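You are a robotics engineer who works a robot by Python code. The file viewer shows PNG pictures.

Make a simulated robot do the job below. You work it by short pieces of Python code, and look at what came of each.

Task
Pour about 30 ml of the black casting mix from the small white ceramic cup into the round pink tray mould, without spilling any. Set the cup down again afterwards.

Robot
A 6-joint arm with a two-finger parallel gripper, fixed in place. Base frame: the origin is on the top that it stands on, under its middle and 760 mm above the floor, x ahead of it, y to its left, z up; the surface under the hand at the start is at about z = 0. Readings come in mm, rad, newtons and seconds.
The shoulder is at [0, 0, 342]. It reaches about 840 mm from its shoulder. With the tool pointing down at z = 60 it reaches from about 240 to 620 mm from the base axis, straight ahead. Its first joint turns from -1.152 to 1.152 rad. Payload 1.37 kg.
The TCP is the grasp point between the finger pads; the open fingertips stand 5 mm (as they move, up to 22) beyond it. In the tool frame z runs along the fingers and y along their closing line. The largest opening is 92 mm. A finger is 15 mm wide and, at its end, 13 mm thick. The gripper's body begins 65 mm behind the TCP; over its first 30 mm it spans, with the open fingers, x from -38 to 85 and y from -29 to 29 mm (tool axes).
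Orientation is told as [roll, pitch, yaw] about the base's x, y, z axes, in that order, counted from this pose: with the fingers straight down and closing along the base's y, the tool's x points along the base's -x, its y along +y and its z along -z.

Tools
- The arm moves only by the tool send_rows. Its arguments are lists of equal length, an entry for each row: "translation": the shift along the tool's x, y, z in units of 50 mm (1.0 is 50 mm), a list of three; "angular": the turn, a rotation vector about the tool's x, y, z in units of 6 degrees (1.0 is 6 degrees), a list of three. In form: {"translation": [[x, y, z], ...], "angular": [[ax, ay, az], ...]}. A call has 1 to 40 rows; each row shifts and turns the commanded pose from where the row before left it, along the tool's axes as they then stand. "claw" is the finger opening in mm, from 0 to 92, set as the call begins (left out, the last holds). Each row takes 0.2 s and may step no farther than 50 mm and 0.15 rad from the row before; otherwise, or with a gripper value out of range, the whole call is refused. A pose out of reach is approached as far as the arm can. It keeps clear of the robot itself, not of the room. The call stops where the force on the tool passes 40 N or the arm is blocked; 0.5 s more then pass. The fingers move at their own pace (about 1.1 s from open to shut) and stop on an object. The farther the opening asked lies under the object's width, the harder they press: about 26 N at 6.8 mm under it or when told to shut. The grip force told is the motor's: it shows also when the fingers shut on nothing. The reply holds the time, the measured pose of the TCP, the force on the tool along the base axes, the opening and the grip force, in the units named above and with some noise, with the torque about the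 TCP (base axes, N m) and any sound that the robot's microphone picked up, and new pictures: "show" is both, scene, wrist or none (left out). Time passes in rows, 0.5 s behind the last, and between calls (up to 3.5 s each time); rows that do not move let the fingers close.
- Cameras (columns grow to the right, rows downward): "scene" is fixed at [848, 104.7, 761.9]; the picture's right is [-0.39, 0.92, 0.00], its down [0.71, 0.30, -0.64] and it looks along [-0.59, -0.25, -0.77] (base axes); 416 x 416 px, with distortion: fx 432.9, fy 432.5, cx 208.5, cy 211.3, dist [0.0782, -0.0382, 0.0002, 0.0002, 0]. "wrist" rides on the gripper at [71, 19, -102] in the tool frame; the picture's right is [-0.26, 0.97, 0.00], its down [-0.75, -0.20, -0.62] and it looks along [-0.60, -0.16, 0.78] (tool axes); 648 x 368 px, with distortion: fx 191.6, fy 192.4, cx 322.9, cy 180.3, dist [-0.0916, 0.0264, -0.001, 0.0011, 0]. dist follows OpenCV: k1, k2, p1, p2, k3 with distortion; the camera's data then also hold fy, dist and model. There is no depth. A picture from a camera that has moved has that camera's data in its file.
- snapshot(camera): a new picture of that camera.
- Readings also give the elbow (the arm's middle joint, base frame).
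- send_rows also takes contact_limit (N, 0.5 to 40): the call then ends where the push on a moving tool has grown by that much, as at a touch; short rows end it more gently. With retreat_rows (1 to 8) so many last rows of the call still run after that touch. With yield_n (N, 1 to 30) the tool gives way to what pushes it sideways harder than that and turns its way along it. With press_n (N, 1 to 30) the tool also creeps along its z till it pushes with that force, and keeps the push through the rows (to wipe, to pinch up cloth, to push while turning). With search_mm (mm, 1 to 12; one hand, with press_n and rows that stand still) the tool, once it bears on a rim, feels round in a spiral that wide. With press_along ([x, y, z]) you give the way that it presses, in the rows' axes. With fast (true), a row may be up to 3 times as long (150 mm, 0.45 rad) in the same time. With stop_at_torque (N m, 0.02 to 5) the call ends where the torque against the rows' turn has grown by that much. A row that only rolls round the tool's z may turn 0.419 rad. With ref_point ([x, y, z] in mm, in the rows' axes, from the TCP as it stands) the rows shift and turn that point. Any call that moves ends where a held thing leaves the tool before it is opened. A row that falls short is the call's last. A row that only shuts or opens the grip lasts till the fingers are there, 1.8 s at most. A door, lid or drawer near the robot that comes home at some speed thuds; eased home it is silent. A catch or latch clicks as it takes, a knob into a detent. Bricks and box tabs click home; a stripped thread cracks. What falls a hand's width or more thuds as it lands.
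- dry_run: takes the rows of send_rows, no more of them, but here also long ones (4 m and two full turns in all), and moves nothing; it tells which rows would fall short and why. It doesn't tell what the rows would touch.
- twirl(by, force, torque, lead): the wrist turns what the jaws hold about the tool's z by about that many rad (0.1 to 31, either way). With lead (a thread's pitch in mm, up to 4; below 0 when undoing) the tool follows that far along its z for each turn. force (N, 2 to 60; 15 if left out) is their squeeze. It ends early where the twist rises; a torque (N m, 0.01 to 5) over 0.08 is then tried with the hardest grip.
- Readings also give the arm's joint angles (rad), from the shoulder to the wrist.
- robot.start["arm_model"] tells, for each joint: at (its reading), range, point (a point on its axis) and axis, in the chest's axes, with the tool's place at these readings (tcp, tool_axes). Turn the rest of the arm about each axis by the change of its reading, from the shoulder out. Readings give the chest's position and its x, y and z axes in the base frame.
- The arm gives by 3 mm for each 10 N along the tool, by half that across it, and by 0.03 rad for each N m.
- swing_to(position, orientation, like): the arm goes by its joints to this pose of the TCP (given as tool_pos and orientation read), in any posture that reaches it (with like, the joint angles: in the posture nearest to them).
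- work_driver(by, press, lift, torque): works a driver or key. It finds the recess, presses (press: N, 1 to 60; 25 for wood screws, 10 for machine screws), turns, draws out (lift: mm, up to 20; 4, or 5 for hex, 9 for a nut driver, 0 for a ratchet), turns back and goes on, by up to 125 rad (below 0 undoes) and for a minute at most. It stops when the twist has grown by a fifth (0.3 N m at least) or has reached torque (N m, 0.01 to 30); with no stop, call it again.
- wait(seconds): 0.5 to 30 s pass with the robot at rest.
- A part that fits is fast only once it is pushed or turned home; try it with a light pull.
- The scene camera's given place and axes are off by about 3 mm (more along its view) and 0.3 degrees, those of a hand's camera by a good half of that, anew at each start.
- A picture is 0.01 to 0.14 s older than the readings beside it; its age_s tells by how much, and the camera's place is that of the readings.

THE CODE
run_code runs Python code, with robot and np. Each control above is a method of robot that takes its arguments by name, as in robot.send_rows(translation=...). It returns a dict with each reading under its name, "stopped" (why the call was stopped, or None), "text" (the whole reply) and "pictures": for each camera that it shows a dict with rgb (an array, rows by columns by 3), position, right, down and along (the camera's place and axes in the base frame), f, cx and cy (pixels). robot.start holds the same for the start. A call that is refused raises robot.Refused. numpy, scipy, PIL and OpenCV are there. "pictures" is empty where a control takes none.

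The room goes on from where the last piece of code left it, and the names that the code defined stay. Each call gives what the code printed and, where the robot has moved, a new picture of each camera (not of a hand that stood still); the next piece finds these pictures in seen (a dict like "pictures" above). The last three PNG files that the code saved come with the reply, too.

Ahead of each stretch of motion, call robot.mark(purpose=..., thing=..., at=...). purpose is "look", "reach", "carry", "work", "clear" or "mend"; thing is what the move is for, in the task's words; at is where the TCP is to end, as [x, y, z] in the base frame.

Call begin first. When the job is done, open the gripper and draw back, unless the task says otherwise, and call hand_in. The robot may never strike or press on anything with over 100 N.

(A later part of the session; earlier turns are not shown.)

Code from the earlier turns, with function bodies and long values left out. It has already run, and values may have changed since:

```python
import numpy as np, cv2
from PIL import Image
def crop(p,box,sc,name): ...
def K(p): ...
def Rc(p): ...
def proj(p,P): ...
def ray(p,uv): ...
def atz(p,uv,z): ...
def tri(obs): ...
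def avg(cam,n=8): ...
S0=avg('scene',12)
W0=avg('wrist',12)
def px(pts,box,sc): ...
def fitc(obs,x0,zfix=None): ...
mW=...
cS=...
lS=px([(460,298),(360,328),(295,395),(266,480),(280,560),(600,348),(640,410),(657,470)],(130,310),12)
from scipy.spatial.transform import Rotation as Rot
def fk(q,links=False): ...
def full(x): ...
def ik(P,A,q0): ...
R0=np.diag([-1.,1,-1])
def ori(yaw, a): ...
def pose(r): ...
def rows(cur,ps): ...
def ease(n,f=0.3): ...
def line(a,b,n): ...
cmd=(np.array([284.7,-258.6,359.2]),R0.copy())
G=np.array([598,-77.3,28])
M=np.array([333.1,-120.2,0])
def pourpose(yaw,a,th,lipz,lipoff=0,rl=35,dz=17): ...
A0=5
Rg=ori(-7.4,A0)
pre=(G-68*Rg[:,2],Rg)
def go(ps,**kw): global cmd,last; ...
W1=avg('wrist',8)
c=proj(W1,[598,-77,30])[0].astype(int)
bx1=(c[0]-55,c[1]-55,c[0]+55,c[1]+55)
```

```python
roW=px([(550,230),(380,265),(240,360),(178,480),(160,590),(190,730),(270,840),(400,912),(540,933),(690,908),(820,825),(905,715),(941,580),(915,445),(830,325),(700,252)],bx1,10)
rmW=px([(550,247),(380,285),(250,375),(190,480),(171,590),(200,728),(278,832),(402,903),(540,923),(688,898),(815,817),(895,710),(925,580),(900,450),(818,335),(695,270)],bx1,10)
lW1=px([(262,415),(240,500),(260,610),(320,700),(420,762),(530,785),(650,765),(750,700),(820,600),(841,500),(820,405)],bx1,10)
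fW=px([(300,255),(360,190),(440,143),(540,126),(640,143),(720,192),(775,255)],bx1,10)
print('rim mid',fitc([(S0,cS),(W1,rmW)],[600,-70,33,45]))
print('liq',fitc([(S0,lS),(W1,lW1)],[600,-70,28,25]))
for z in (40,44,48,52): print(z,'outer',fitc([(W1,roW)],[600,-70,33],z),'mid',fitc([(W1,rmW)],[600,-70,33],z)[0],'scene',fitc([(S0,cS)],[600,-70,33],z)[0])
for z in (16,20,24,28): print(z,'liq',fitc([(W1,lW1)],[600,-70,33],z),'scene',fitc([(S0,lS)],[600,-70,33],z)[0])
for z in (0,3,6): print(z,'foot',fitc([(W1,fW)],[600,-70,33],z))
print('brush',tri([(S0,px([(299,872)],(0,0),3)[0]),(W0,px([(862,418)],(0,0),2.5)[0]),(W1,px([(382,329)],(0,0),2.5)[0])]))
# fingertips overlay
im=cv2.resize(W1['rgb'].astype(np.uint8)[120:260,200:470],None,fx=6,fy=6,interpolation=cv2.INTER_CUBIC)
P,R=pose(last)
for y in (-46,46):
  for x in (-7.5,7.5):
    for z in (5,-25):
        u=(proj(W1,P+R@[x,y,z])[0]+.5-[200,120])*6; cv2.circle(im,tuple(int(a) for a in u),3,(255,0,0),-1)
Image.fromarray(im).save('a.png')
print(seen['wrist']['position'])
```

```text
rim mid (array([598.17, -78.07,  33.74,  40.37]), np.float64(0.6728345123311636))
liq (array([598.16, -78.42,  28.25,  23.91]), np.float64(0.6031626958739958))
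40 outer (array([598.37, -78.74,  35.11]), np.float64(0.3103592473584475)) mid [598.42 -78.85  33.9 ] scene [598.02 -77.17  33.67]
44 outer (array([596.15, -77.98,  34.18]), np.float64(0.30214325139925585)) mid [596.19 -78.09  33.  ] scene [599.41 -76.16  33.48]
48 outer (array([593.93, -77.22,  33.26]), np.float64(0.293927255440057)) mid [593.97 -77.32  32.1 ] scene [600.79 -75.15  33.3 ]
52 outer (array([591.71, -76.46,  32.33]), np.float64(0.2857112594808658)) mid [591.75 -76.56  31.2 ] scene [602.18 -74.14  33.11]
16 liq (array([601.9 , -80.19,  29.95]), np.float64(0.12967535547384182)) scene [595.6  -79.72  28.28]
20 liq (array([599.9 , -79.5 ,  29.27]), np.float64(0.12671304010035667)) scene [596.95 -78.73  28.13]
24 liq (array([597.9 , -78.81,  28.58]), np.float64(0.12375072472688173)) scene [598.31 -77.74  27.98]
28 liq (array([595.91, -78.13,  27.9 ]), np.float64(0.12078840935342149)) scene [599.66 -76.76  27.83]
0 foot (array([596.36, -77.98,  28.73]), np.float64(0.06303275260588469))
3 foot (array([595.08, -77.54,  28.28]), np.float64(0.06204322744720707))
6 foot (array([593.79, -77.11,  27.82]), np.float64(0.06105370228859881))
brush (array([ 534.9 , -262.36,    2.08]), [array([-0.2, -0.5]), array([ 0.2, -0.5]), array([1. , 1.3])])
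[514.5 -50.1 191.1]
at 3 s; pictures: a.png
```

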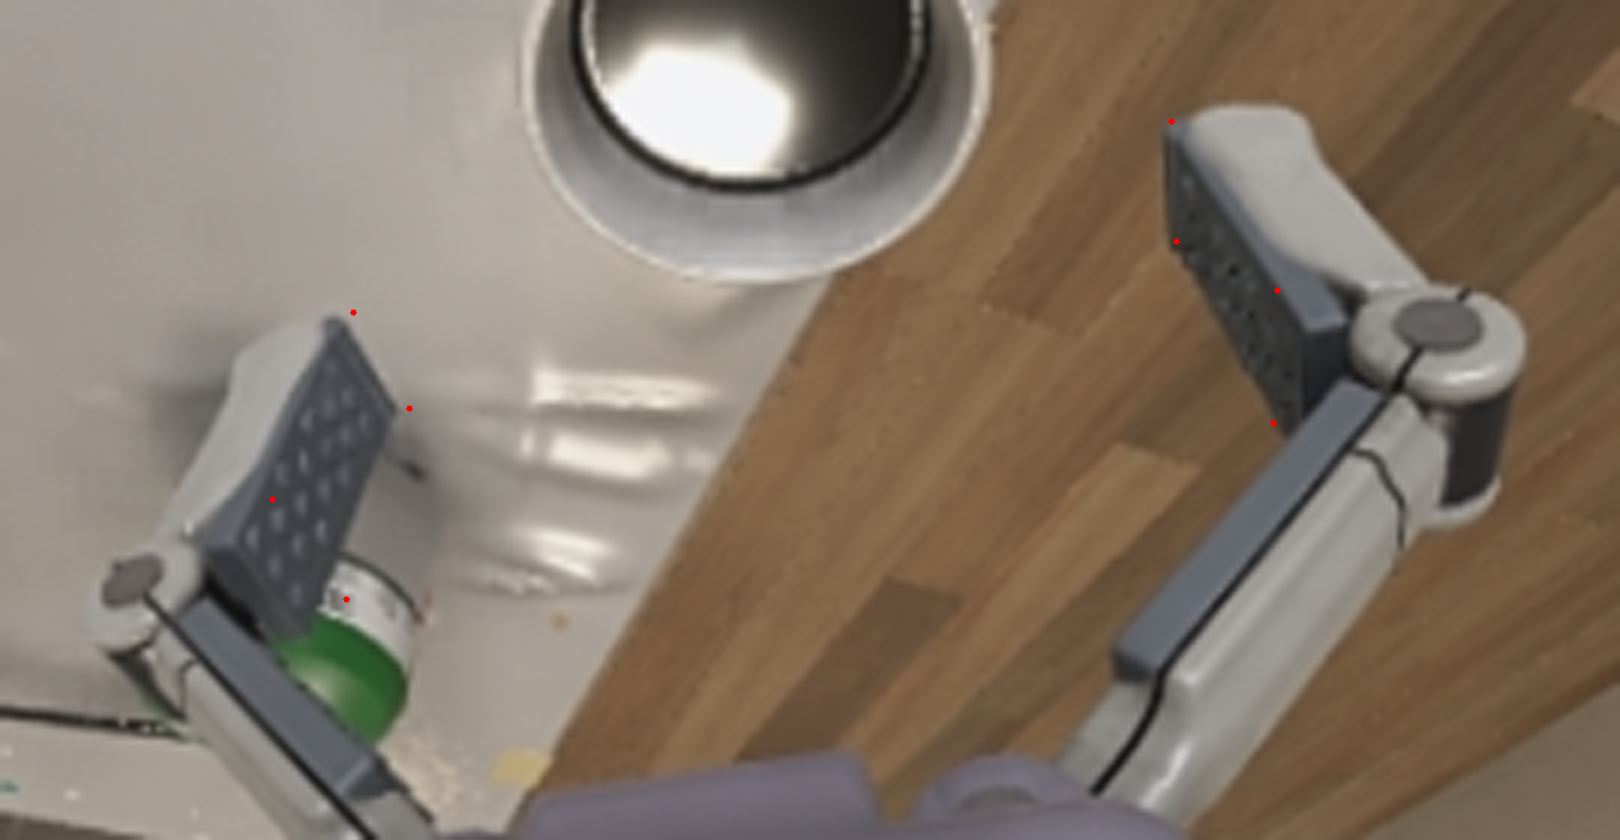

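```python
Rct=R0.T@Rc(W0).T   # camera axes in tool frame (approx, from start)
def toolpose(p):
    R=Rc(p).T@Rct.T; return p['position']-R@np.array([71,19,-102.]),R
P,R=toolpose(W1); print(P,np.round(Rot.from_matrix(R@R0.T).as_euler('xyz',degrees=True),2))
off=np.array([1.2,0.6,0])
G=np.array([597.6,-77.4,28.])
robot.mark(purpose='reach',thing='small white ceramic cup',at=G.tolist())
go(line(cmd,(G+off,Rg),7))
W2=avg('wrist',8)
P,R=toolpose(W2); print(P,np.round(Rot.from_matrix(R@R0.T).as_euler('xyz',degrees=True),2))
bx2=(240,100,410,270); crop(W2,bx2,7,'b.png')
```

```text
[590.77 -78.96  95.41] [ 0.05 -4.82 -7.32]
time_s: 4.9
tool_pos: [599.3, -74.8, 27.7]
orientation: [0.0, -0.087, -0.127]
ft_force: [-0.2, 0.9, 0.0]
torque: [0.0, 0.03, 0.01]
finger_gap: 91.9
grip_force: 0.0
joint angles: [0.126, 1.363, 0.0, 0.937, 0.003, 0.757, -0.002]
 stopped None | cmd [598.8 -76.8  28. ] [0.0, -0.0873, -0.1292]
[600.15 -75.38  28.09] [ 0.14 -4.83 -7.22]
at 5 s; pictures: scene, wrist, b.png
```

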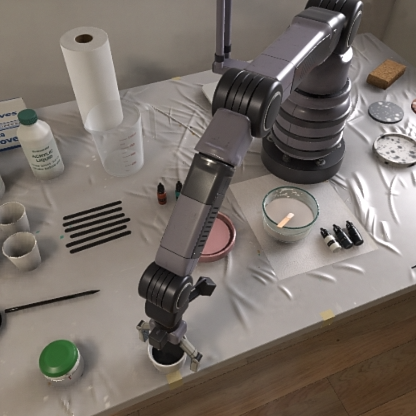

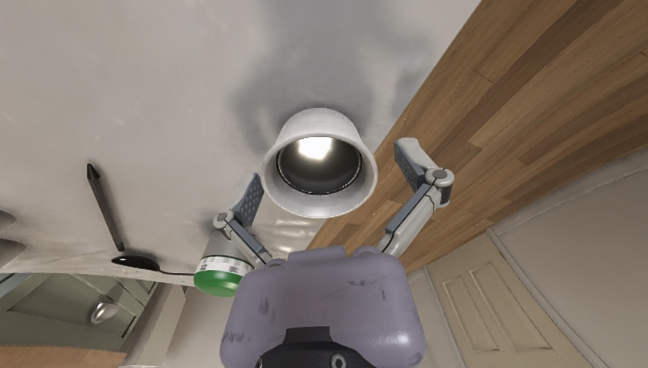

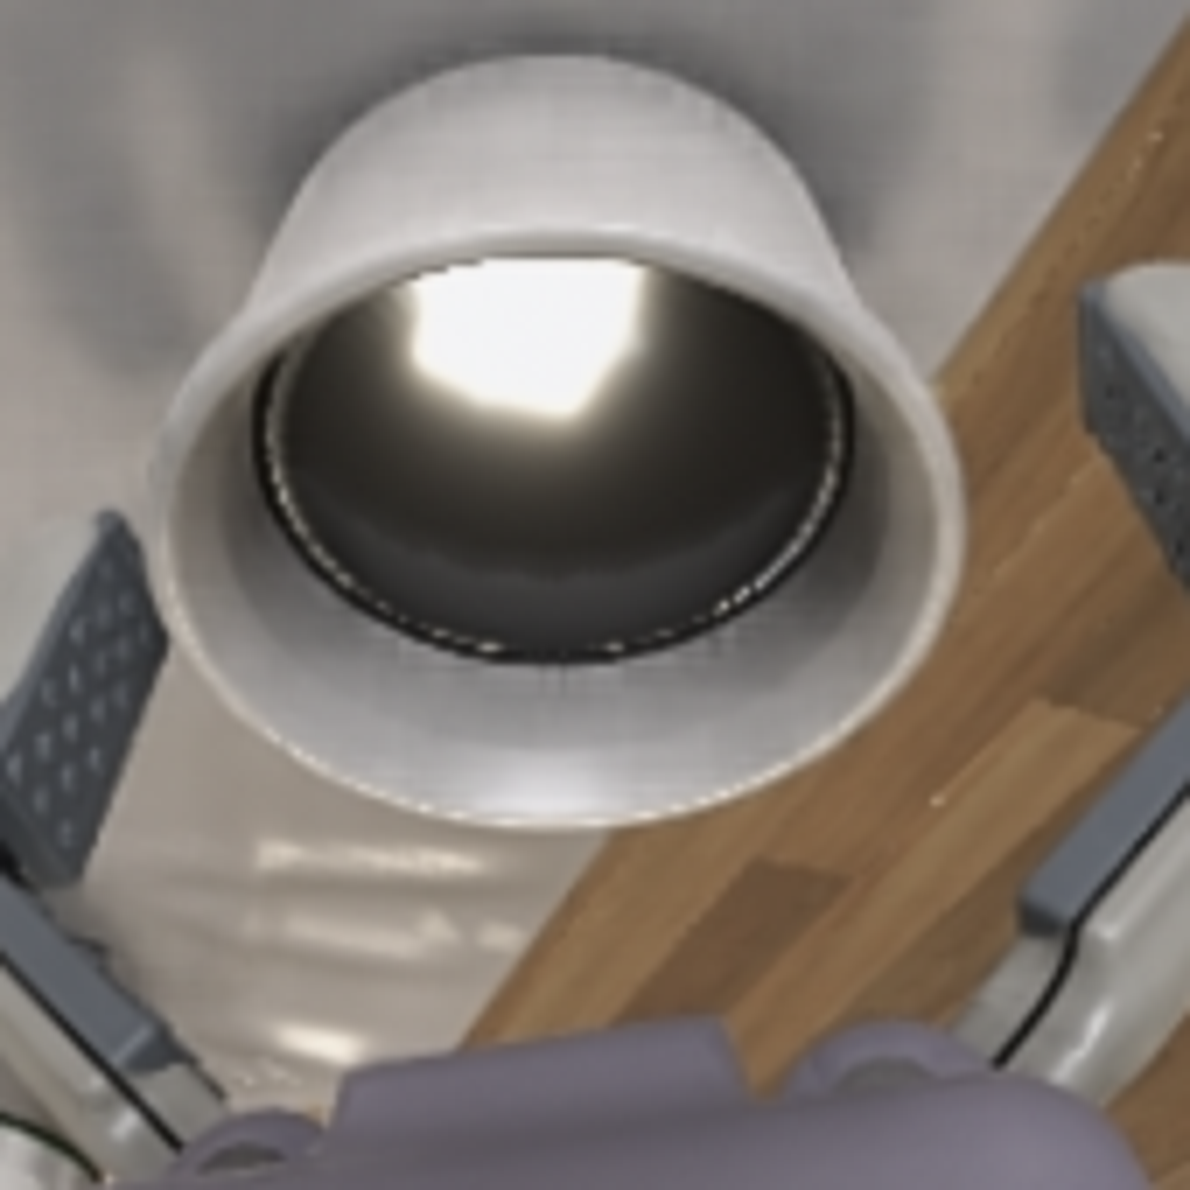

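```python
roW2=px([(560,222),(400,243),(260,312),(175,405),(148,520),(172,630),(245,722),(380,802),(550,830),(720,802),(860,725),(940,625),(965,520),(935,400),(850,310),(720,245)],bx2,7)
riW2=px([(560,257),(430,270),(330,310),(700,276),(800,325)],bx2,7)
lW2=px([(262,375),(251,430),(272,505),(335,585),(440,645),(555,664),(670,643),(770,585),(835,505),(856,430),(846,380)],bx2,7)
fW2=px([(340,160),(400,103),(470,68),(560,54),(650,70),(720,107),(775,162)],bx2,7)
kW2=px([(222,490),(250,600),(340,690),(450,738),(555,750),(670,735),(790,672),(865,585),(888,490)],bx2,7)
print('outer',fitc([(W1,roW),(W2,roW2)],[600,-70,33,45]))
print('liq',fitc([(W1,lW1),(W2,lW2)],[600,-70,28,25]))
print('foot',fitc([(W1,fW),(W2,fW2)],[600,-70,28,0]))
for z in (40,43,46): print(z,'outer',fitc([(W2,roW2)],[600,-70,33],z),fitc([(W1,roW)],[600,-70,33],z)[0])
for z in (23,26,29): print(z,'liq',fitc([(W2,lW2)],[600,-70,33],z),fitc([(W1,lW1)],[600,-70,33],z)[0])
for z in (33,36,39): print(z,'kink',fitc([(W2,kW2)],[600,-70,33],z))
for z in (-3,0,3): print(z,'foot',fitc([(W2,fW2)],[600,-70,33],z),fitc([(W1,fW)],[600,-70,33],z)[0])
```

```text
outer (array([598.1 , -78.16,  34.95,  40.85]), np.float64(0.4214162136310268))
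liq (array([599.41, -78.83,  29.02,  21.47]), np.float64(0.41446949539855854))
foot (array([593.73, -76.36,  27.32,   5.49]), np.float64(0.45157079383612386))
40 outer (array([599.06, -78.06,  35.34]), np.float64(0.21064598175192736)) [598.37 -78.74  35.11]
43 outer (array([596.36, -76.94,  34.07]), np.float64(0.20310495615221535)) [596.71 -78.17  34.42]
46 outer (array([593.67, -75.82,  32.81]), np.float64(0.1955639305524979)) [595.04 -77.6   33.72]
23 liq (array([598.51, -77.97,  28.59]), np.float64(0.20829562542306404)) [598.4  -78.99  28.75]
26 liq (array([596.28, -77.04,  27.74]), np.float64(0.2020963508569234)) [596.9  -78.47  28.24]
29 liq (array([594.06, -76.11,  26.89]), np.float64(0.1958970762907541)) [595.41 -77.95  27.73]
33 kink (array([599.81, -78.49,  30.09]), np.float64(0.14523947028505874))
36 kink (array([597.3 , -77.44,  29.1 ]), np.float64(0.14044080937255143))
39 kink (array([594.79, -76.39,  28.1 ]), np.float64(0.13564214846006398))
-3 foot (array([597.58, -77.05,  27.78]), np.float64(0.05092011041977515)) [597.65 -78.42  29.18]
0 foot (array([595.84, -76.34,  27.12]), np.float64(0.04971537594612505)) [596.36 -77.98  28.73]
3 foot (array([594.09, -75.62,  26.47]), np.float64(0.048510641472444715)) [595.08 -77.54  28.28]
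at 5 s; pictures: none, as the robot has not moved
```

```python
robot.mark(purpose='reach',thing='small white ceramic cup',at=G.tolist())
go([cmd]*3,claw=58)
W3=avg('wrist',8)
P,R=toolpose(W3); print(P,np.round(Rot.from_matrix(R@R0.T).as_euler('xyz',degrees=True),2))
bx3=(230,100,430,270); crop(W3,bx3,7,'b.png')
```

```text
time_s: 6.3
tool_pos: [599.4, -74.7, 28.0]
orientation: [0.0, -0.087, -0.127]
ft_force: [0.0, -0.3, 1.0]
mean force: [0.21, -0.29, 0.31]
torque: [0.0, 0.01, -0.01]
finger_gap: 68.3
grip_force: 25.4
joint angles: [0.126, 1.361, 0.0, 0.937, 0.003, 0.757, 0.0]
 stopped None | cmd [598.8 -76.8  28. ] [0.0, -0.0873, -0.1292]
[600.29 -75.41  28.44] [ 0.13 -4.86 -7.23]
at 6 s; pictures: scene, wrist, b.png
```

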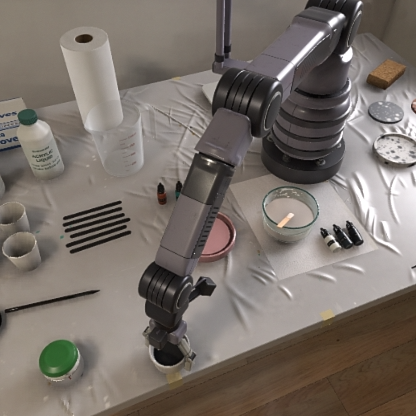

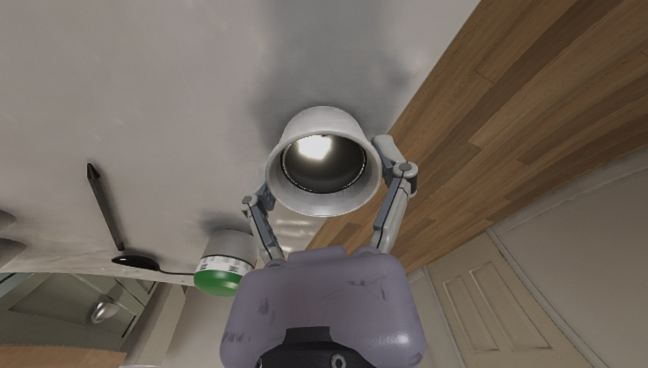

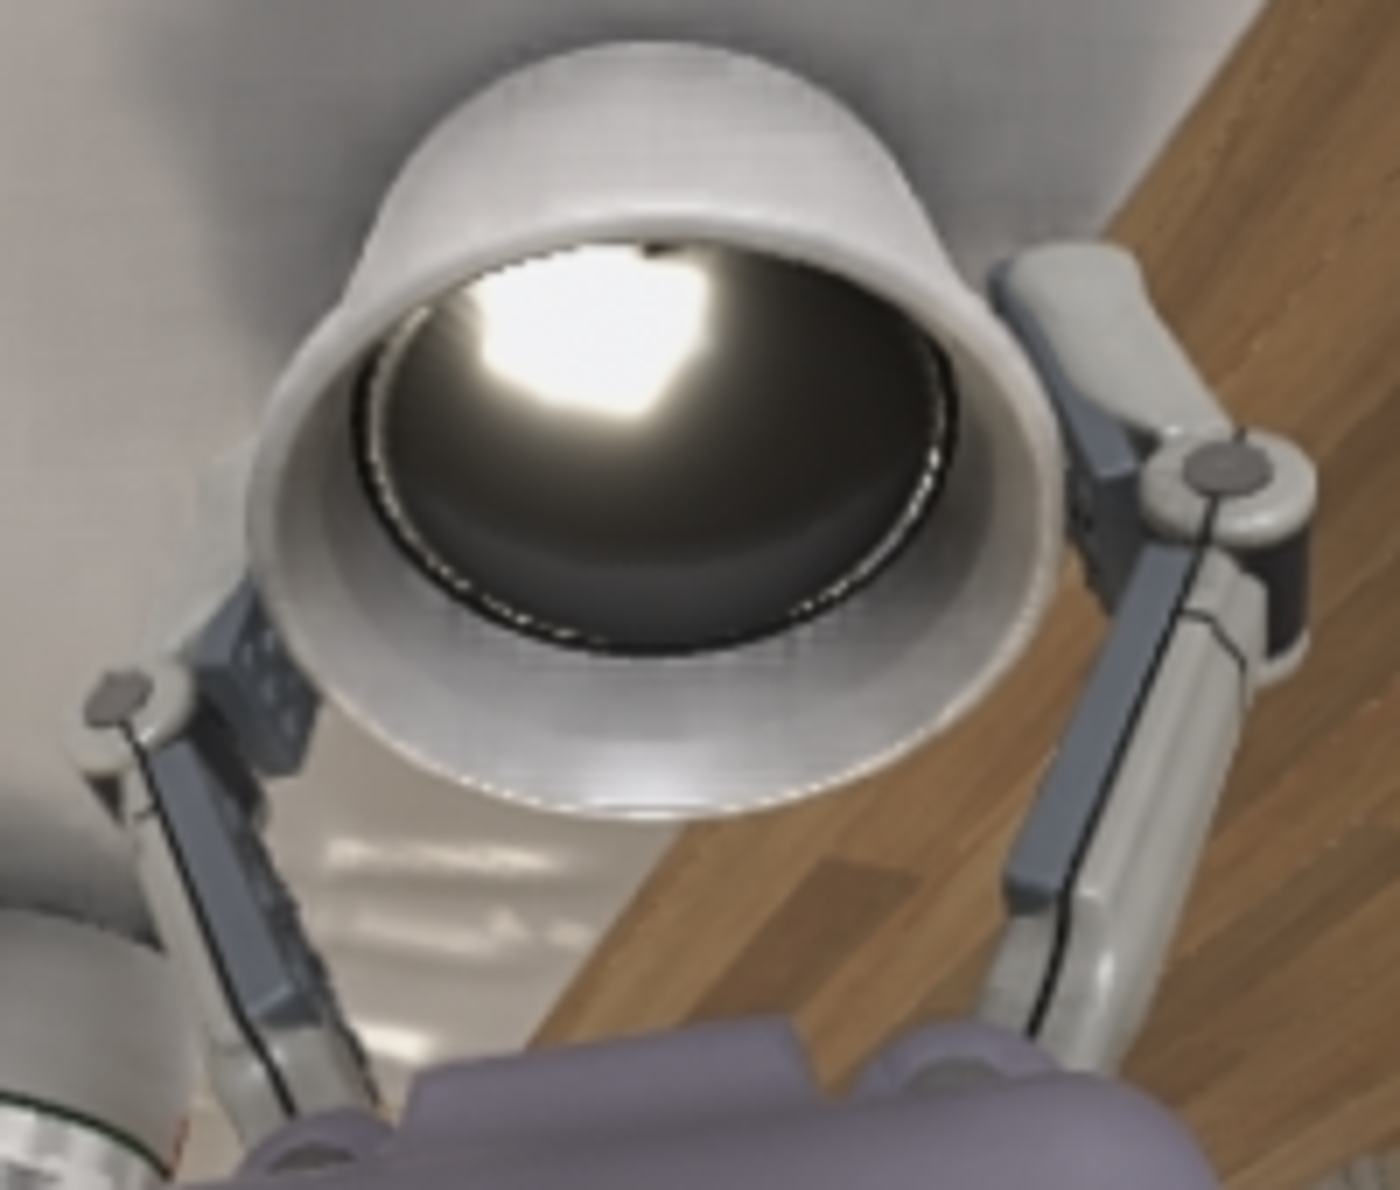

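```python
roW3=px([(660,205),(500,228),(360,300),(275,395),(247,510),(272,622),(345,714),(480,795),(650,823),(820,795),(960,718),(1040,615),(1067,505),(1036,385),(950,295),(820,228)],bx3,7)
c3=fitc([(W3,roW3)],[600,-70,33],42.3); print(c3)
P3,R3=toolpose(W3)
C0=np.array([c3[0][0],c3[0][1],0.])          # cup foot centre, base frame
cupT=R3.T@(C0-P3); cupR=R3.T@Rot.from_euler('z',-7.23,degrees=True).as_matrix()   # cup frame in tool frame
print(cupT,cupR)
def grid(zb=5,rb=25.3):
    zs=np.arange(zb+.25,42.5,.5); xs=np.arange(-34,34,.5)+.25
    rr=np.interp(zs,[zb,zb+3,25.5,36.5,42.5],[rb-2,rb+.4,27.9,29.0,32.3])
    w=2*np.sqrt(np.maximum(rr[:,None]**2-xs[None]**2,0))*.25/1000
    return zs,xs,w
def vol(th,h,g):
    zs,xs,w=g;t=np.radians(th); H=zs[:,None]*np.cos(t)-xs[None]*np.sin(t)
    return (w*np.clip((h-H)/.5+.5,0,1)).sum()
def keep(th,g): t=np.radians(th); return vol(th,42.5*np.cos(t)-32.3*np.sin(t),g)
for zb in (3,5,8):
    g=grid(zb);V0=vol(0,25,g); print(zb,round(V0,1),[(th,round(V0-keep(th,g),1)) for th in (25,30,35,40,45,50,53,56,59,62,65)])
```

```text
(array([597.41, -74.49,  34.46]), np.float64(0.28866577910474694))
[ 5.38  0.48 28.08] [[-1.   -0.   -0.08]
 [-0.    1.    0.  ]
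 [ 0.08  0.   -1.  ]]
3 48.5 [(25, np.float64(-6.9)), (30, np.float64(1.5)), (35, np.float64(10.3)), (40, np.float64(18.9)), (45, np.float64(26.2)), (50, np.float64(32.1)), (53, np.float64(35.1)), (56, np.float64(37.8)), (59, np.float64(40.1)), (62, np.float64(42.2)), (65, np.float64(44.0))]
5 44.0 [(25, np.float64(-7.0)), (30, np.float64(1.4)), (35, np.float64(10.0)), (40, np.float64(17.9)), (45, np.float64(24.5)), (50, np.float64(29.8)), (53, np.float64(32.4)), (56, np.float64(34.8)), (59, np.float64(36.9)), (62, np.float64(38.7)), (65, np.float64(40.2))]
8 37.2 [(25, np.float64(-7.0)), (30, np.float64(1.2)), (35, np.float64(9.3)), (40, np.float64(16.1)), (45, np.float64(21.6)), (50, np.float64(26.0)), (53, np.float64(28.2)), (56, np.float64(30.1)), (59, np.float64(31.8)), (62, np.float64(33.2)), (65, np.float64(34.4))]
at 6 s; pictures: none, as the robot has not moved
```

```python
LIP=np.array([34.5,0,42.])
def cuppose(rad,yaw,z,th):   # tool pose that puts the lip at (rad,yaw,z) with the cup tipped outward by th
    Rcup=Rot.from_euler('ZY',[yaw,th],degrees=True).as_matrix()
    L=np.array([rad*np.cos(np.radians(yaw)),rad*np.sin(np.radians(yaw)),z])
    Rt=Rcup@cupR.T
    return L-Rcup@LIP-Rt@cupT,Rt
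cupR=ori(0,5).T; cupT=np.array([5.4,0,28.1])
def lipof(P,R): return P+R@(cupT+cupR@LIP)
L0=lipof(*cmd); r0=np.hypot(*L0[:2]); y0=np.degrees(np.arctan2(L0[1],L0[0])); print(L0,r0,y0)
rM=np.hypot(*M[:2])+6; yM=np.degrees(np.arctan2(M[1],M[0])); print(rM,yM)
def ss(t): t=np.clip(t,0,1); return t*t*(3-2*t)
n=20; ps=[]
for i in range(1,n+1):
    t=i/n; s=ss((t-.1)/.9)
    ps.append(cuppose(r0+(rM-r0)*s,y0+(yM-y0)*s,L0[2]+(92-L0[2])*ss(t/.38)-20*ss((t-.65)/.35),20*ss((t-.52)/.48)))
q=last['joint angles']; q5=[]
for p in ps: q,e=ik(*p,q); q5.append(q[5])
print(np.array(q5))
d=robot.dry_run(**rows(cmd,ps))['text']; print(d)
if 'every row' in d and min(q5)>.15:
    Gcmd=cmd
    robot.mark(purpose='carry',thing='small white ceramic cup',at=ps[-1][0].round(1).tolist())
    go(ps)
    W4=avg('wrist',8)
    P,R=toolpose(W4); print(P,np.round(Rot.from_matrix(R@R0.T).as_euler('xyz',degrees=True),2),lipof(P,R))
    crop(W4,bx3,7,'b.png')
```

```text
[630.11 -80.87  41.54] 635.2745479288805 -7.313195325830884
360.12377779527884 -19.842110171847686
[0.75 0.76 0.75 0.73 0.69 0.64 0.59 0.52 0.45 0.38 0.31 0.28 0.27 0.28
 0.31 0.33 0.36 0.38 0.4  0.41]
every row is in reach
time_s: 10.7
tool_pos: [306.0, -111.0, 68.5]
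orientation: [-0.001, 0.258, -0.349]
ft_force: [-0.6, -0.8, -1.9]
torque: [-0.01, -0.04, 0.02]
finger_gap: 68.3
grip_force: 24.6
joint angles: [0.347, 0.932, 0.0, 2.073, 0.0, 0.394, 0.002]
 stopped None | cmd [ 306.48 -110.6    70.08] [-0.0, 0.2618, -0.3463]
[ 306.17 -110.58   69.67] [ -0.02  14.76 -19.99] [ 338.4  -122.29   71.73]
at 15 s; pictures: scene, wrist, b.png
```

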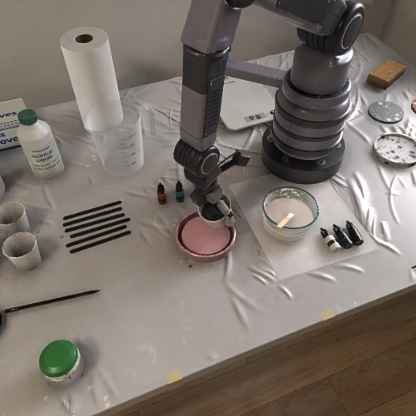

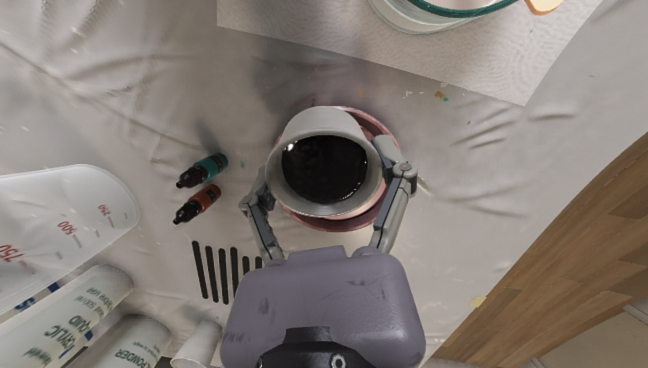

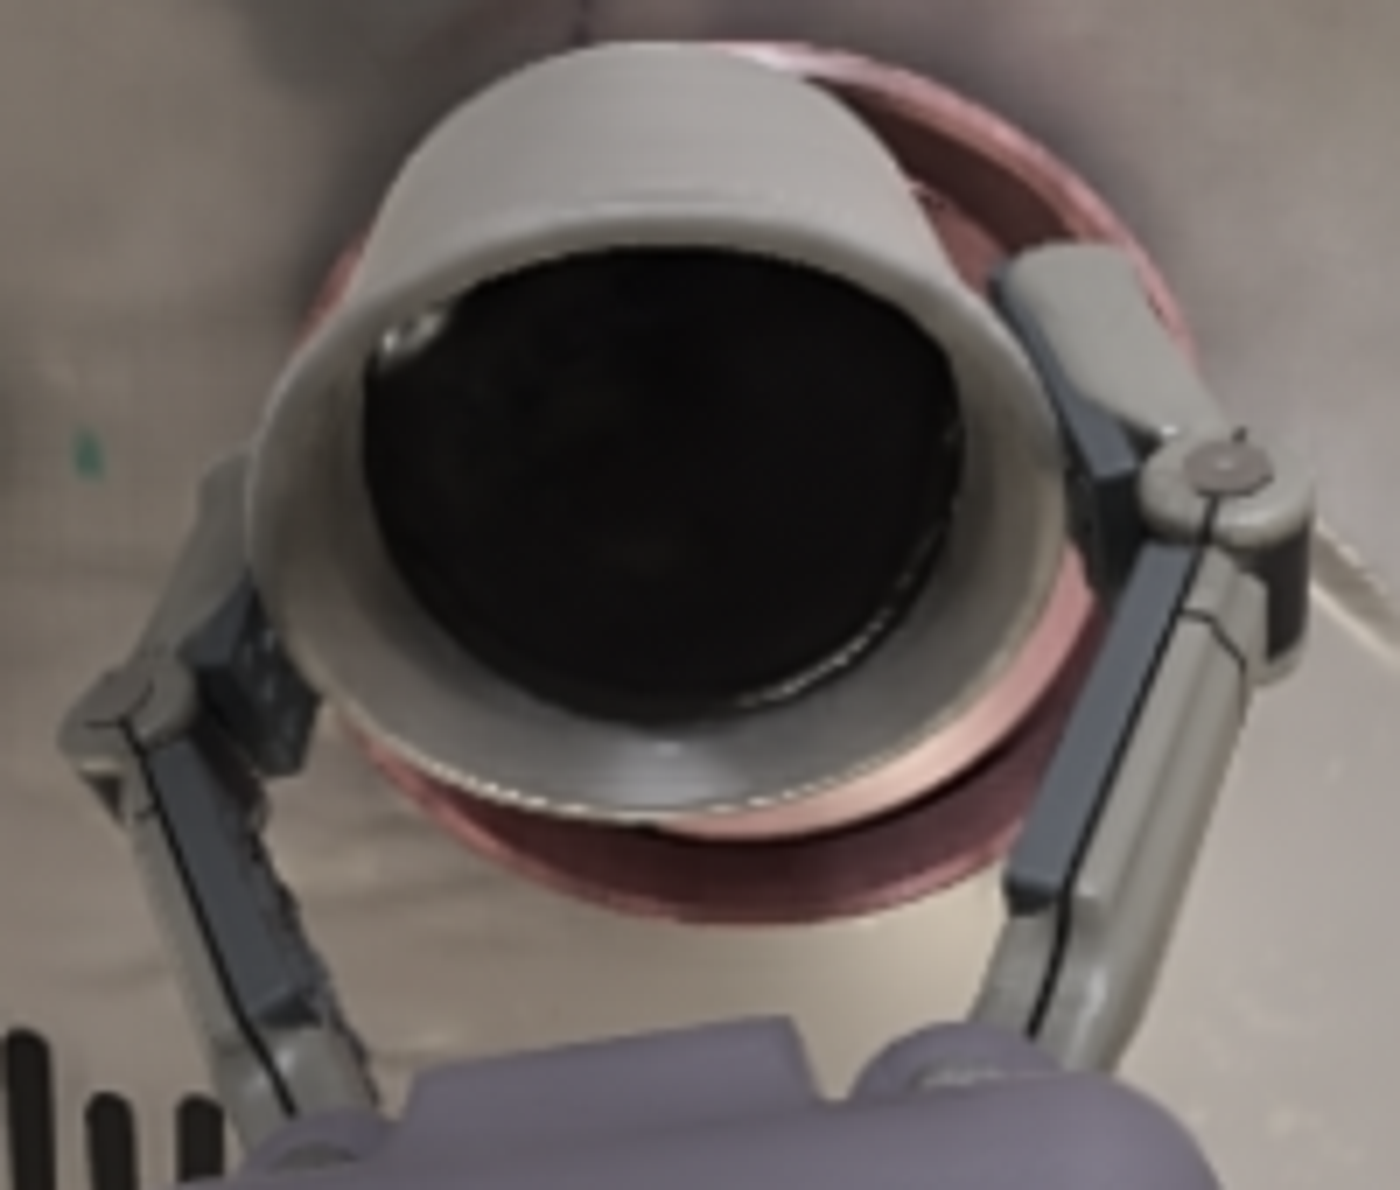

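```python
mW4=px([(800,58),(920,88),(1030,150),(1110,230),(1175,340),(345,275),(400,790),(520,870),(650,910),(780,917),(900,900),(980,868)],bx3,7)
f=fitc([(W4,mW4)],[333,-120,62],19); print(f, fitc([(W0,mW),(W4,mW4)],[333,-120,62,19]))
def lipz(th): return np.interp(th,[20,30,50,60],[72,62,50,45])
if np.hypot(*(f[0][:2]-M[:2]))<6:
    ths=np.r_[21,23,25.5,27.5,29,np.linspace(30.2,44.4,13),45]
    ps=[cuppose(rM,yM,lipz(t),t) for t in ths]
    robot.mark(purpose='work',thing='pour black casting mix into the round pink tray mould',at=ps[-1][0].round(1).tolist())
    r=go(ps,show='both')
    crop(r['pictures']['wrist'],bx3,7,'a.png')
    crop(r['pictures']['scene'],(160,185,250,275),10,'c.png')
    W5=r['pictures']['wrist']
    P,R=toolpose(W5); print(P,np.round(Rot.from_matrix(R@R0.T).as_euler('xyz',degrees=True),2),lipof(P,R))
```

```text
(array([ 332.84, -120.46,   63.31]), np.float64(0.5840656839509665)) (array([ 332.33, -120.25,   62.58,   20.42]), np.float64(0.7374477351832415))
time_s: 19.8
tool_pos: [309.0, -112.3, 66.4]
orientation: [0.002, 0.693, -0.347]
ft_force: [-0.8, -0.1, -1.2]
torque: [-0.05, 0.01, 0.01]
finger_gap: 68.3
grip_force: 24.7
joint angles: [0.349, 1.114, 0.0, 1.709, 0.0, 1.014, -0.002]
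 stopped None | cmd [ 308.74 -111.41   65.75] [-0.0, 0.6981, -0.3463]
[ 308.93 -112.44   66.86] [  0.11  39.77 -19.9 ] [ 338.96 -123.33   54.23]
at 20 s; pictures: scene, wrist, a.png, c.png
```

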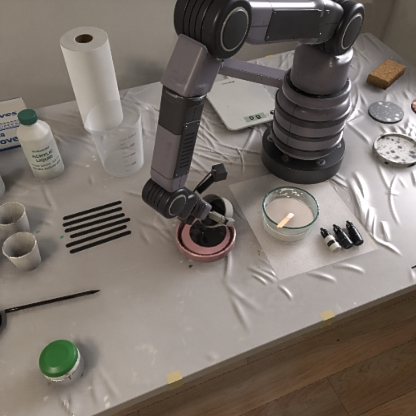

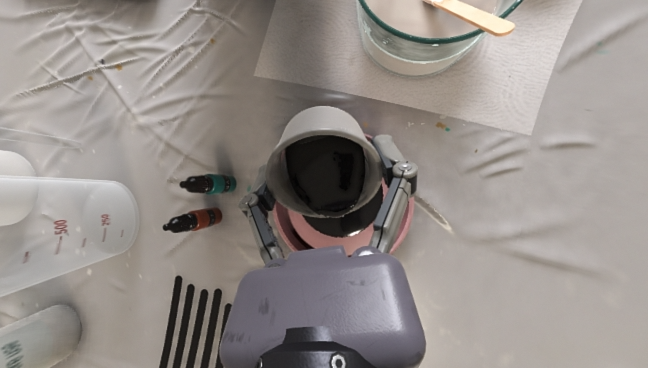

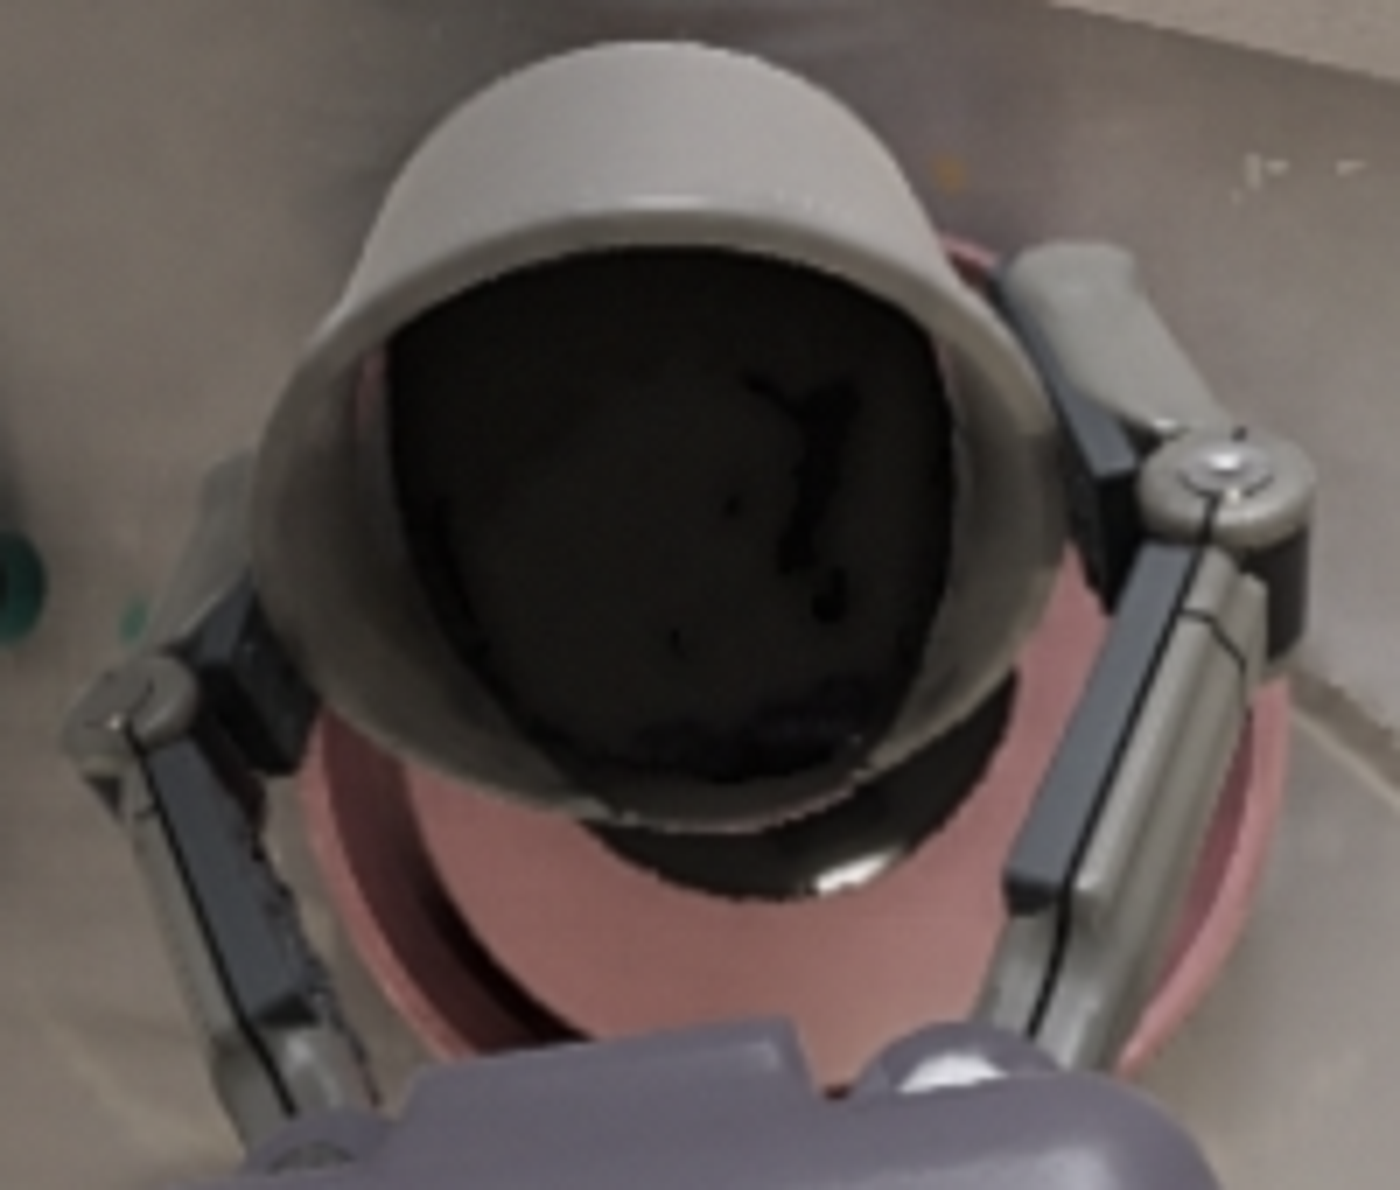

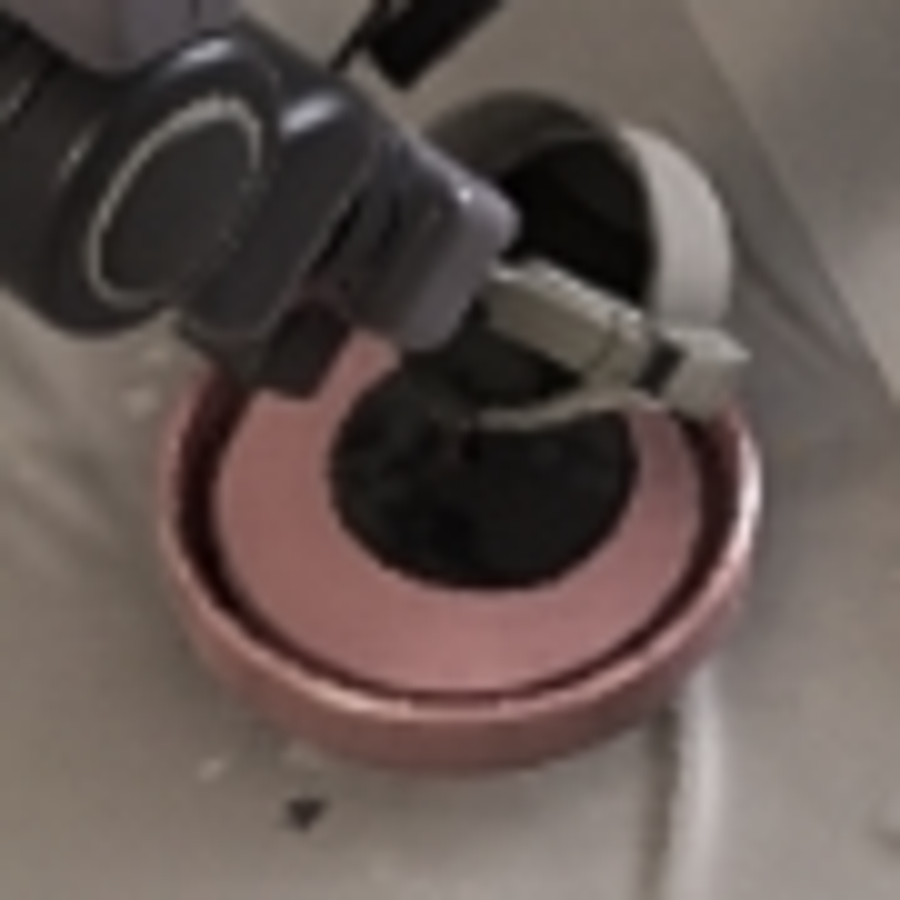

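```python
W6=avg('wrist',6); S6=avg('scene',6)
def gam(p,g=.55): q=dict(p); q['rgb']=255*(np.asarray(p['rgb'],float)/255)**g; return q
# camera fixed in the cup frame (from W3)
Rz=Rot.from_euler('z',-7.23,degrees=True).as_matrix()
CC=dict(W3); CC['position']=Rz.T@(W3['position']-C0)
for k in ('right','down','along'): CC[k]=Rz.T@W3[k]
def upof(p): return Rc(CC).T@(Rc(p)@np.array([0,0,1.]))
PZ=[5,8,25.5,36.5,42.5];PR=[23.3,25.7,27.9,29.0,32.3]
def wall(uv):
    out=[]
    for d in ray(CC,uv):
        z=np.arange(42.5,-5,-.02); X=CC['position']+((z-CC['position'][2])/d[2])[:,None]*d
        k=np.argmax(np.hypot(X[:,0],X[:,1])>np.interp(z,PZ,PR)); out.append(X[k])
    return np.array(out)
from scipy.ndimage import map_coordinates,gaussian_filter1d
def edge(p,angs,c=(324,165)):
    g=np.asarray(p['rgb'],float).mean(2); out=[]
    for a in np.radians(angs):
        s=np.arange(22,52,.1); u=c[0]+s*np.cos(a); v=c[1]+s*np.sin(a)
        I=map_coordinates(g,[v,u],order=3); D=gaussian_filter1d(I,5,order=1); k=np.argmax(D); out.append((u[k],v[k]))
    return np.array(out)
angs=[-10,0,10,20,30,40,50,125,135,145,155,165,175,185,192]
for nm,p in [('20deg',W4),('45a',W5),('45b',W6)]:
    e=edge(p,angs);X=wall(e);up=upof(p);th=np.degrees(np.arctan2(-up[0],up[2]));H=X@up
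    print(nm,round(th,2),H,'med',np.median(H),'lip',42.5*up[2]+32.3*up[0],'V',[round(vol(th,np.median(H),grid(zb)),1) for zb in (3,5,8)])
print('upright',[round(vol(0,25.5,grid(zb)),1) for zb in (3,5,8)])
print(X)
def over(p,box,sc,sets,name):
    im=cv2.resize(np.asarray(p['rgb']).astype(np.uint8)[box[1]:box[3],box[0]:box[2]],None,fx=sc,fy=sc,interpolation=cv2.INTER_CUBIC)
    for uv,col in sets:
        for u in (uv+.5-np.array(box[:2]))*sc: cv2.circle(im,(int(u[0]),int(u[1])),2,col,-1)
    Image.fromarray(im).save(name)
over(gam(W6),bx3,7,[(e,(255,0,0))],'a.png')
crop(gam(S6),(170,185,250,265),14,'b.png')
```

```text
20deg 19.62 [26.38 25.93 23.89 24.18 24.13 23.93 20.74 23.93 24.07 24.37 24.8  24.87
 25.17 24.49 24.27] med 24.27073122047406 lip 29.185556474193813 V [np.float64(50.8), np.float64(46.3), np.float64(39.6)]
45a 44.63 [15.7  13.67 13.16 13.47 12.8  11.52 10.17 11.75 12.61 12.94 13.39 13.53
 13.9  14.02 14.83] med 13.389982179600734 lip 7.552197087414026 V [np.float64(38.2), np.float64(34.5), np.float64(29.2)]
45b 44.59 [10.5   9.92  9.96  9.23  9.54  9.08  8.55  9.15  9.16  9.17  9.83 10.
 10.38 10.74 12.43] med 9.832369556044782 lip 7.5938543692087315 V [np.float64(28.5), np.float64(25.3), np.float64(20.8)]
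upright [np.float64(49.7), np.float64(45.2), np.float64(38.4)]
[[  6.17  26.61  20.84]
 [  9.83  25.87  23.62]
 [ 13.05  24.82  26.86]
 [ 16.63  22.9   29.36]
 [ 19.64  20.85  32.76]
 [ 22.83  17.7   35.26]
 [ 26.2   14.12  37.84]
 [ 19.29 -21.03  31.86]
 [ 16.15 -23.16  28.78]
 [ 13.02 -24.71  25.7 ]
 [  9.52 -25.93  23.18]
 [  6.24 -26.51  20.18]
 [  2.77 -26.73  17.3 ]
 [ -0.78 -26.49  14.3 ]
 [ -4.31 -26.01  13.2 ]]
at 24 s; pictures: a.png, b.png
```

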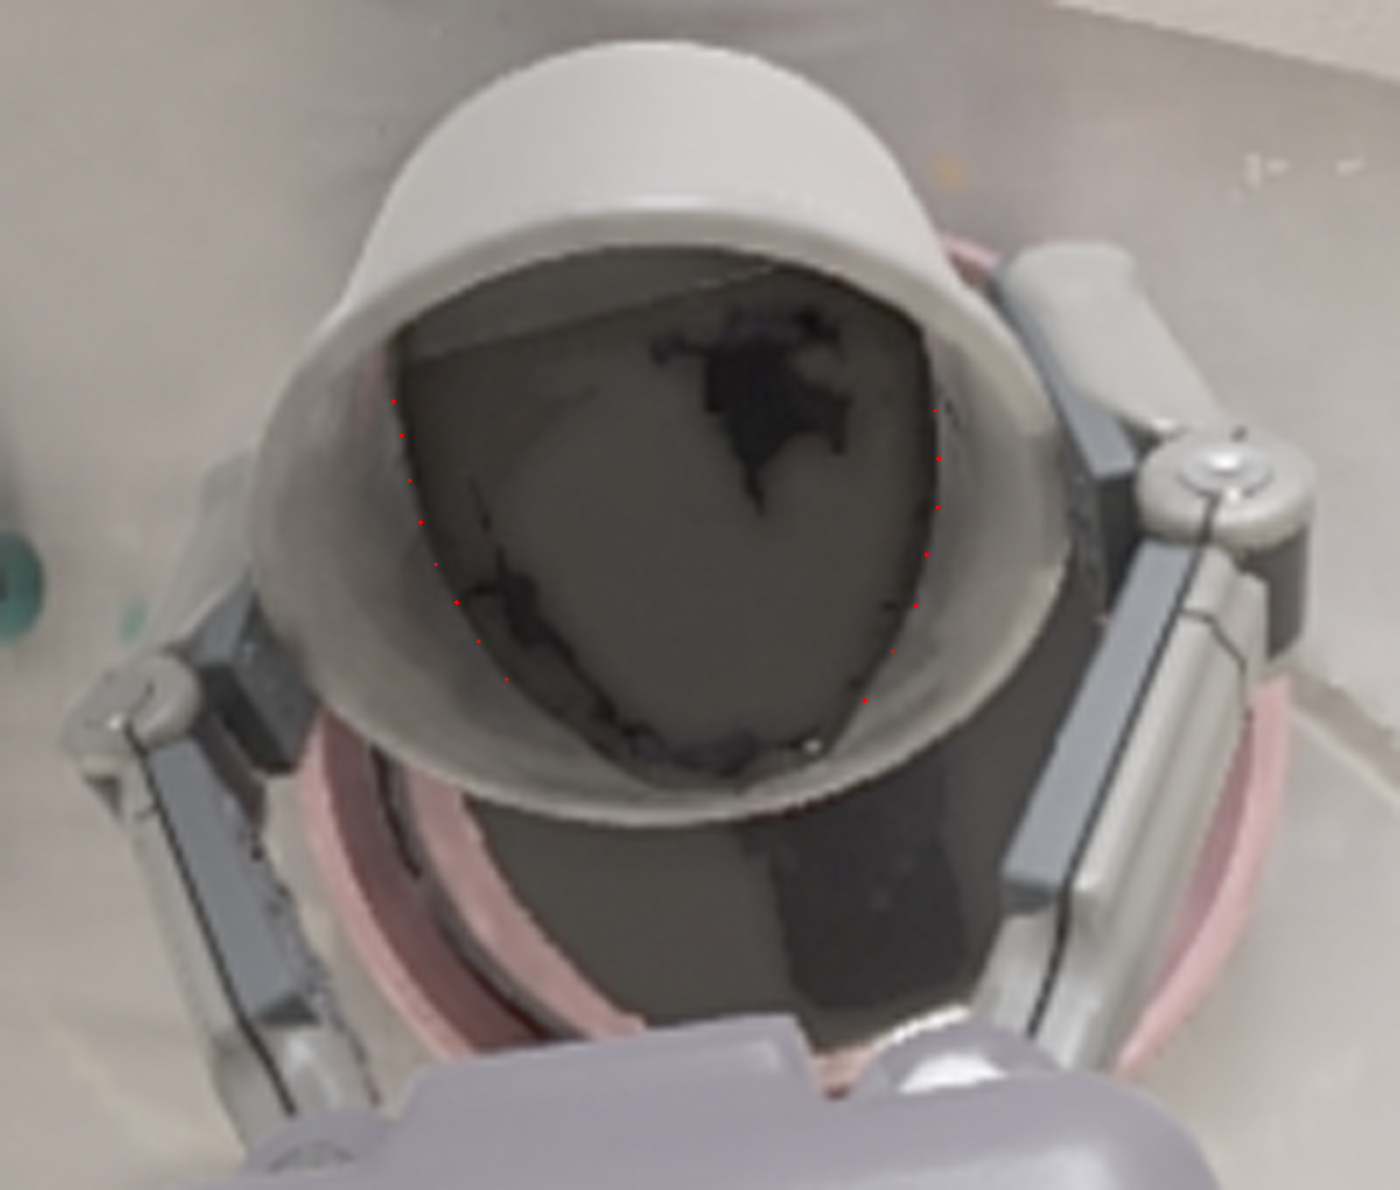

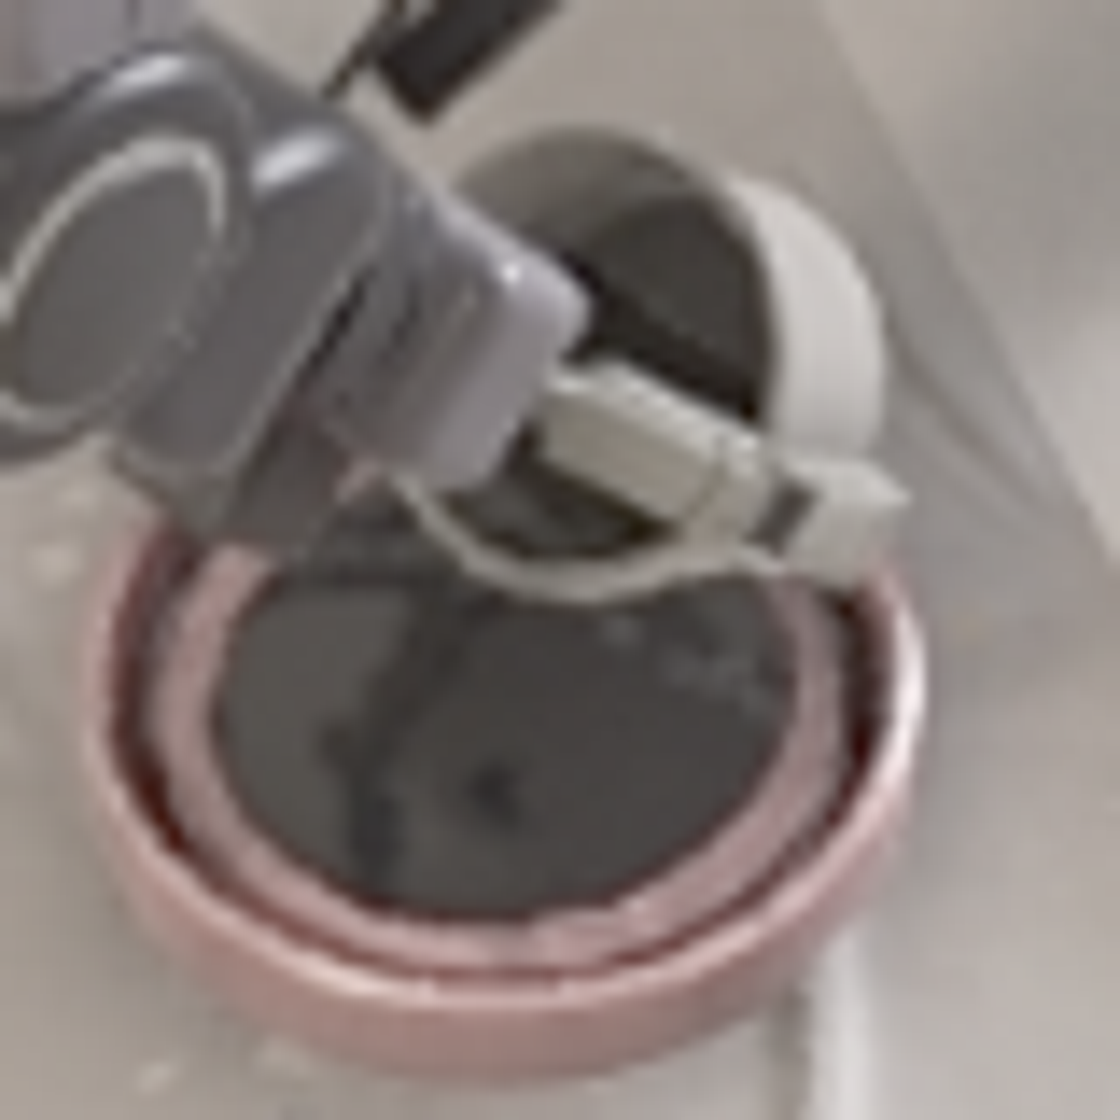

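```python
def cupworld(p):
    Rw=Rc(p).T@Rc(CC); return p['position']-Rw@CC['position'],Rw
Cw,Rw=cupworld(W6)
def circ(r,z,n=90): a=np.linspace(0,2*np.pi,n); return np.c_[r*np.cos(a),r*np.sin(a),np.full(n,z)]
up=upof(W6)
def wl(zb,h=9.3): x=(h-zb*up[2])/up[0]; y=np.linspace(-24,24,25); return np.c_[np.full(25,x),y,np.full(25,zb)]
def stretch(p,lo,hi,g=.7): q=dict(p); q['rgb']=255*np.clip((np.asarray(p['rgb'],float)-lo)/(hi-lo),0,1)**g; return q
sets=[(circ(34.5,42),(0,255,0)),(circ(25.5,5),(255,0,0)),(wl(5),(255,0,0)),(circ(26.3,12),(0,160,255)),(wl(12),(0,160,255)),(circ(28,1),(255,255,0))]
over(stretch(S6,0,140),(192,187,242,237),22,[(proj(S6,X@Rw.T+Cw),c) for X,c in sets],'a.png')
crop(stretch(S6,0,110),(192,187,242,237),22,'b.png')
over(stretch(W6,0,130),(270,122,380,222),12,[(proj(CC,X),c) for X,c in sets[:5]],'c.png')
```

```text
at 24 s; pictures: a.png, b.png, c.png
```

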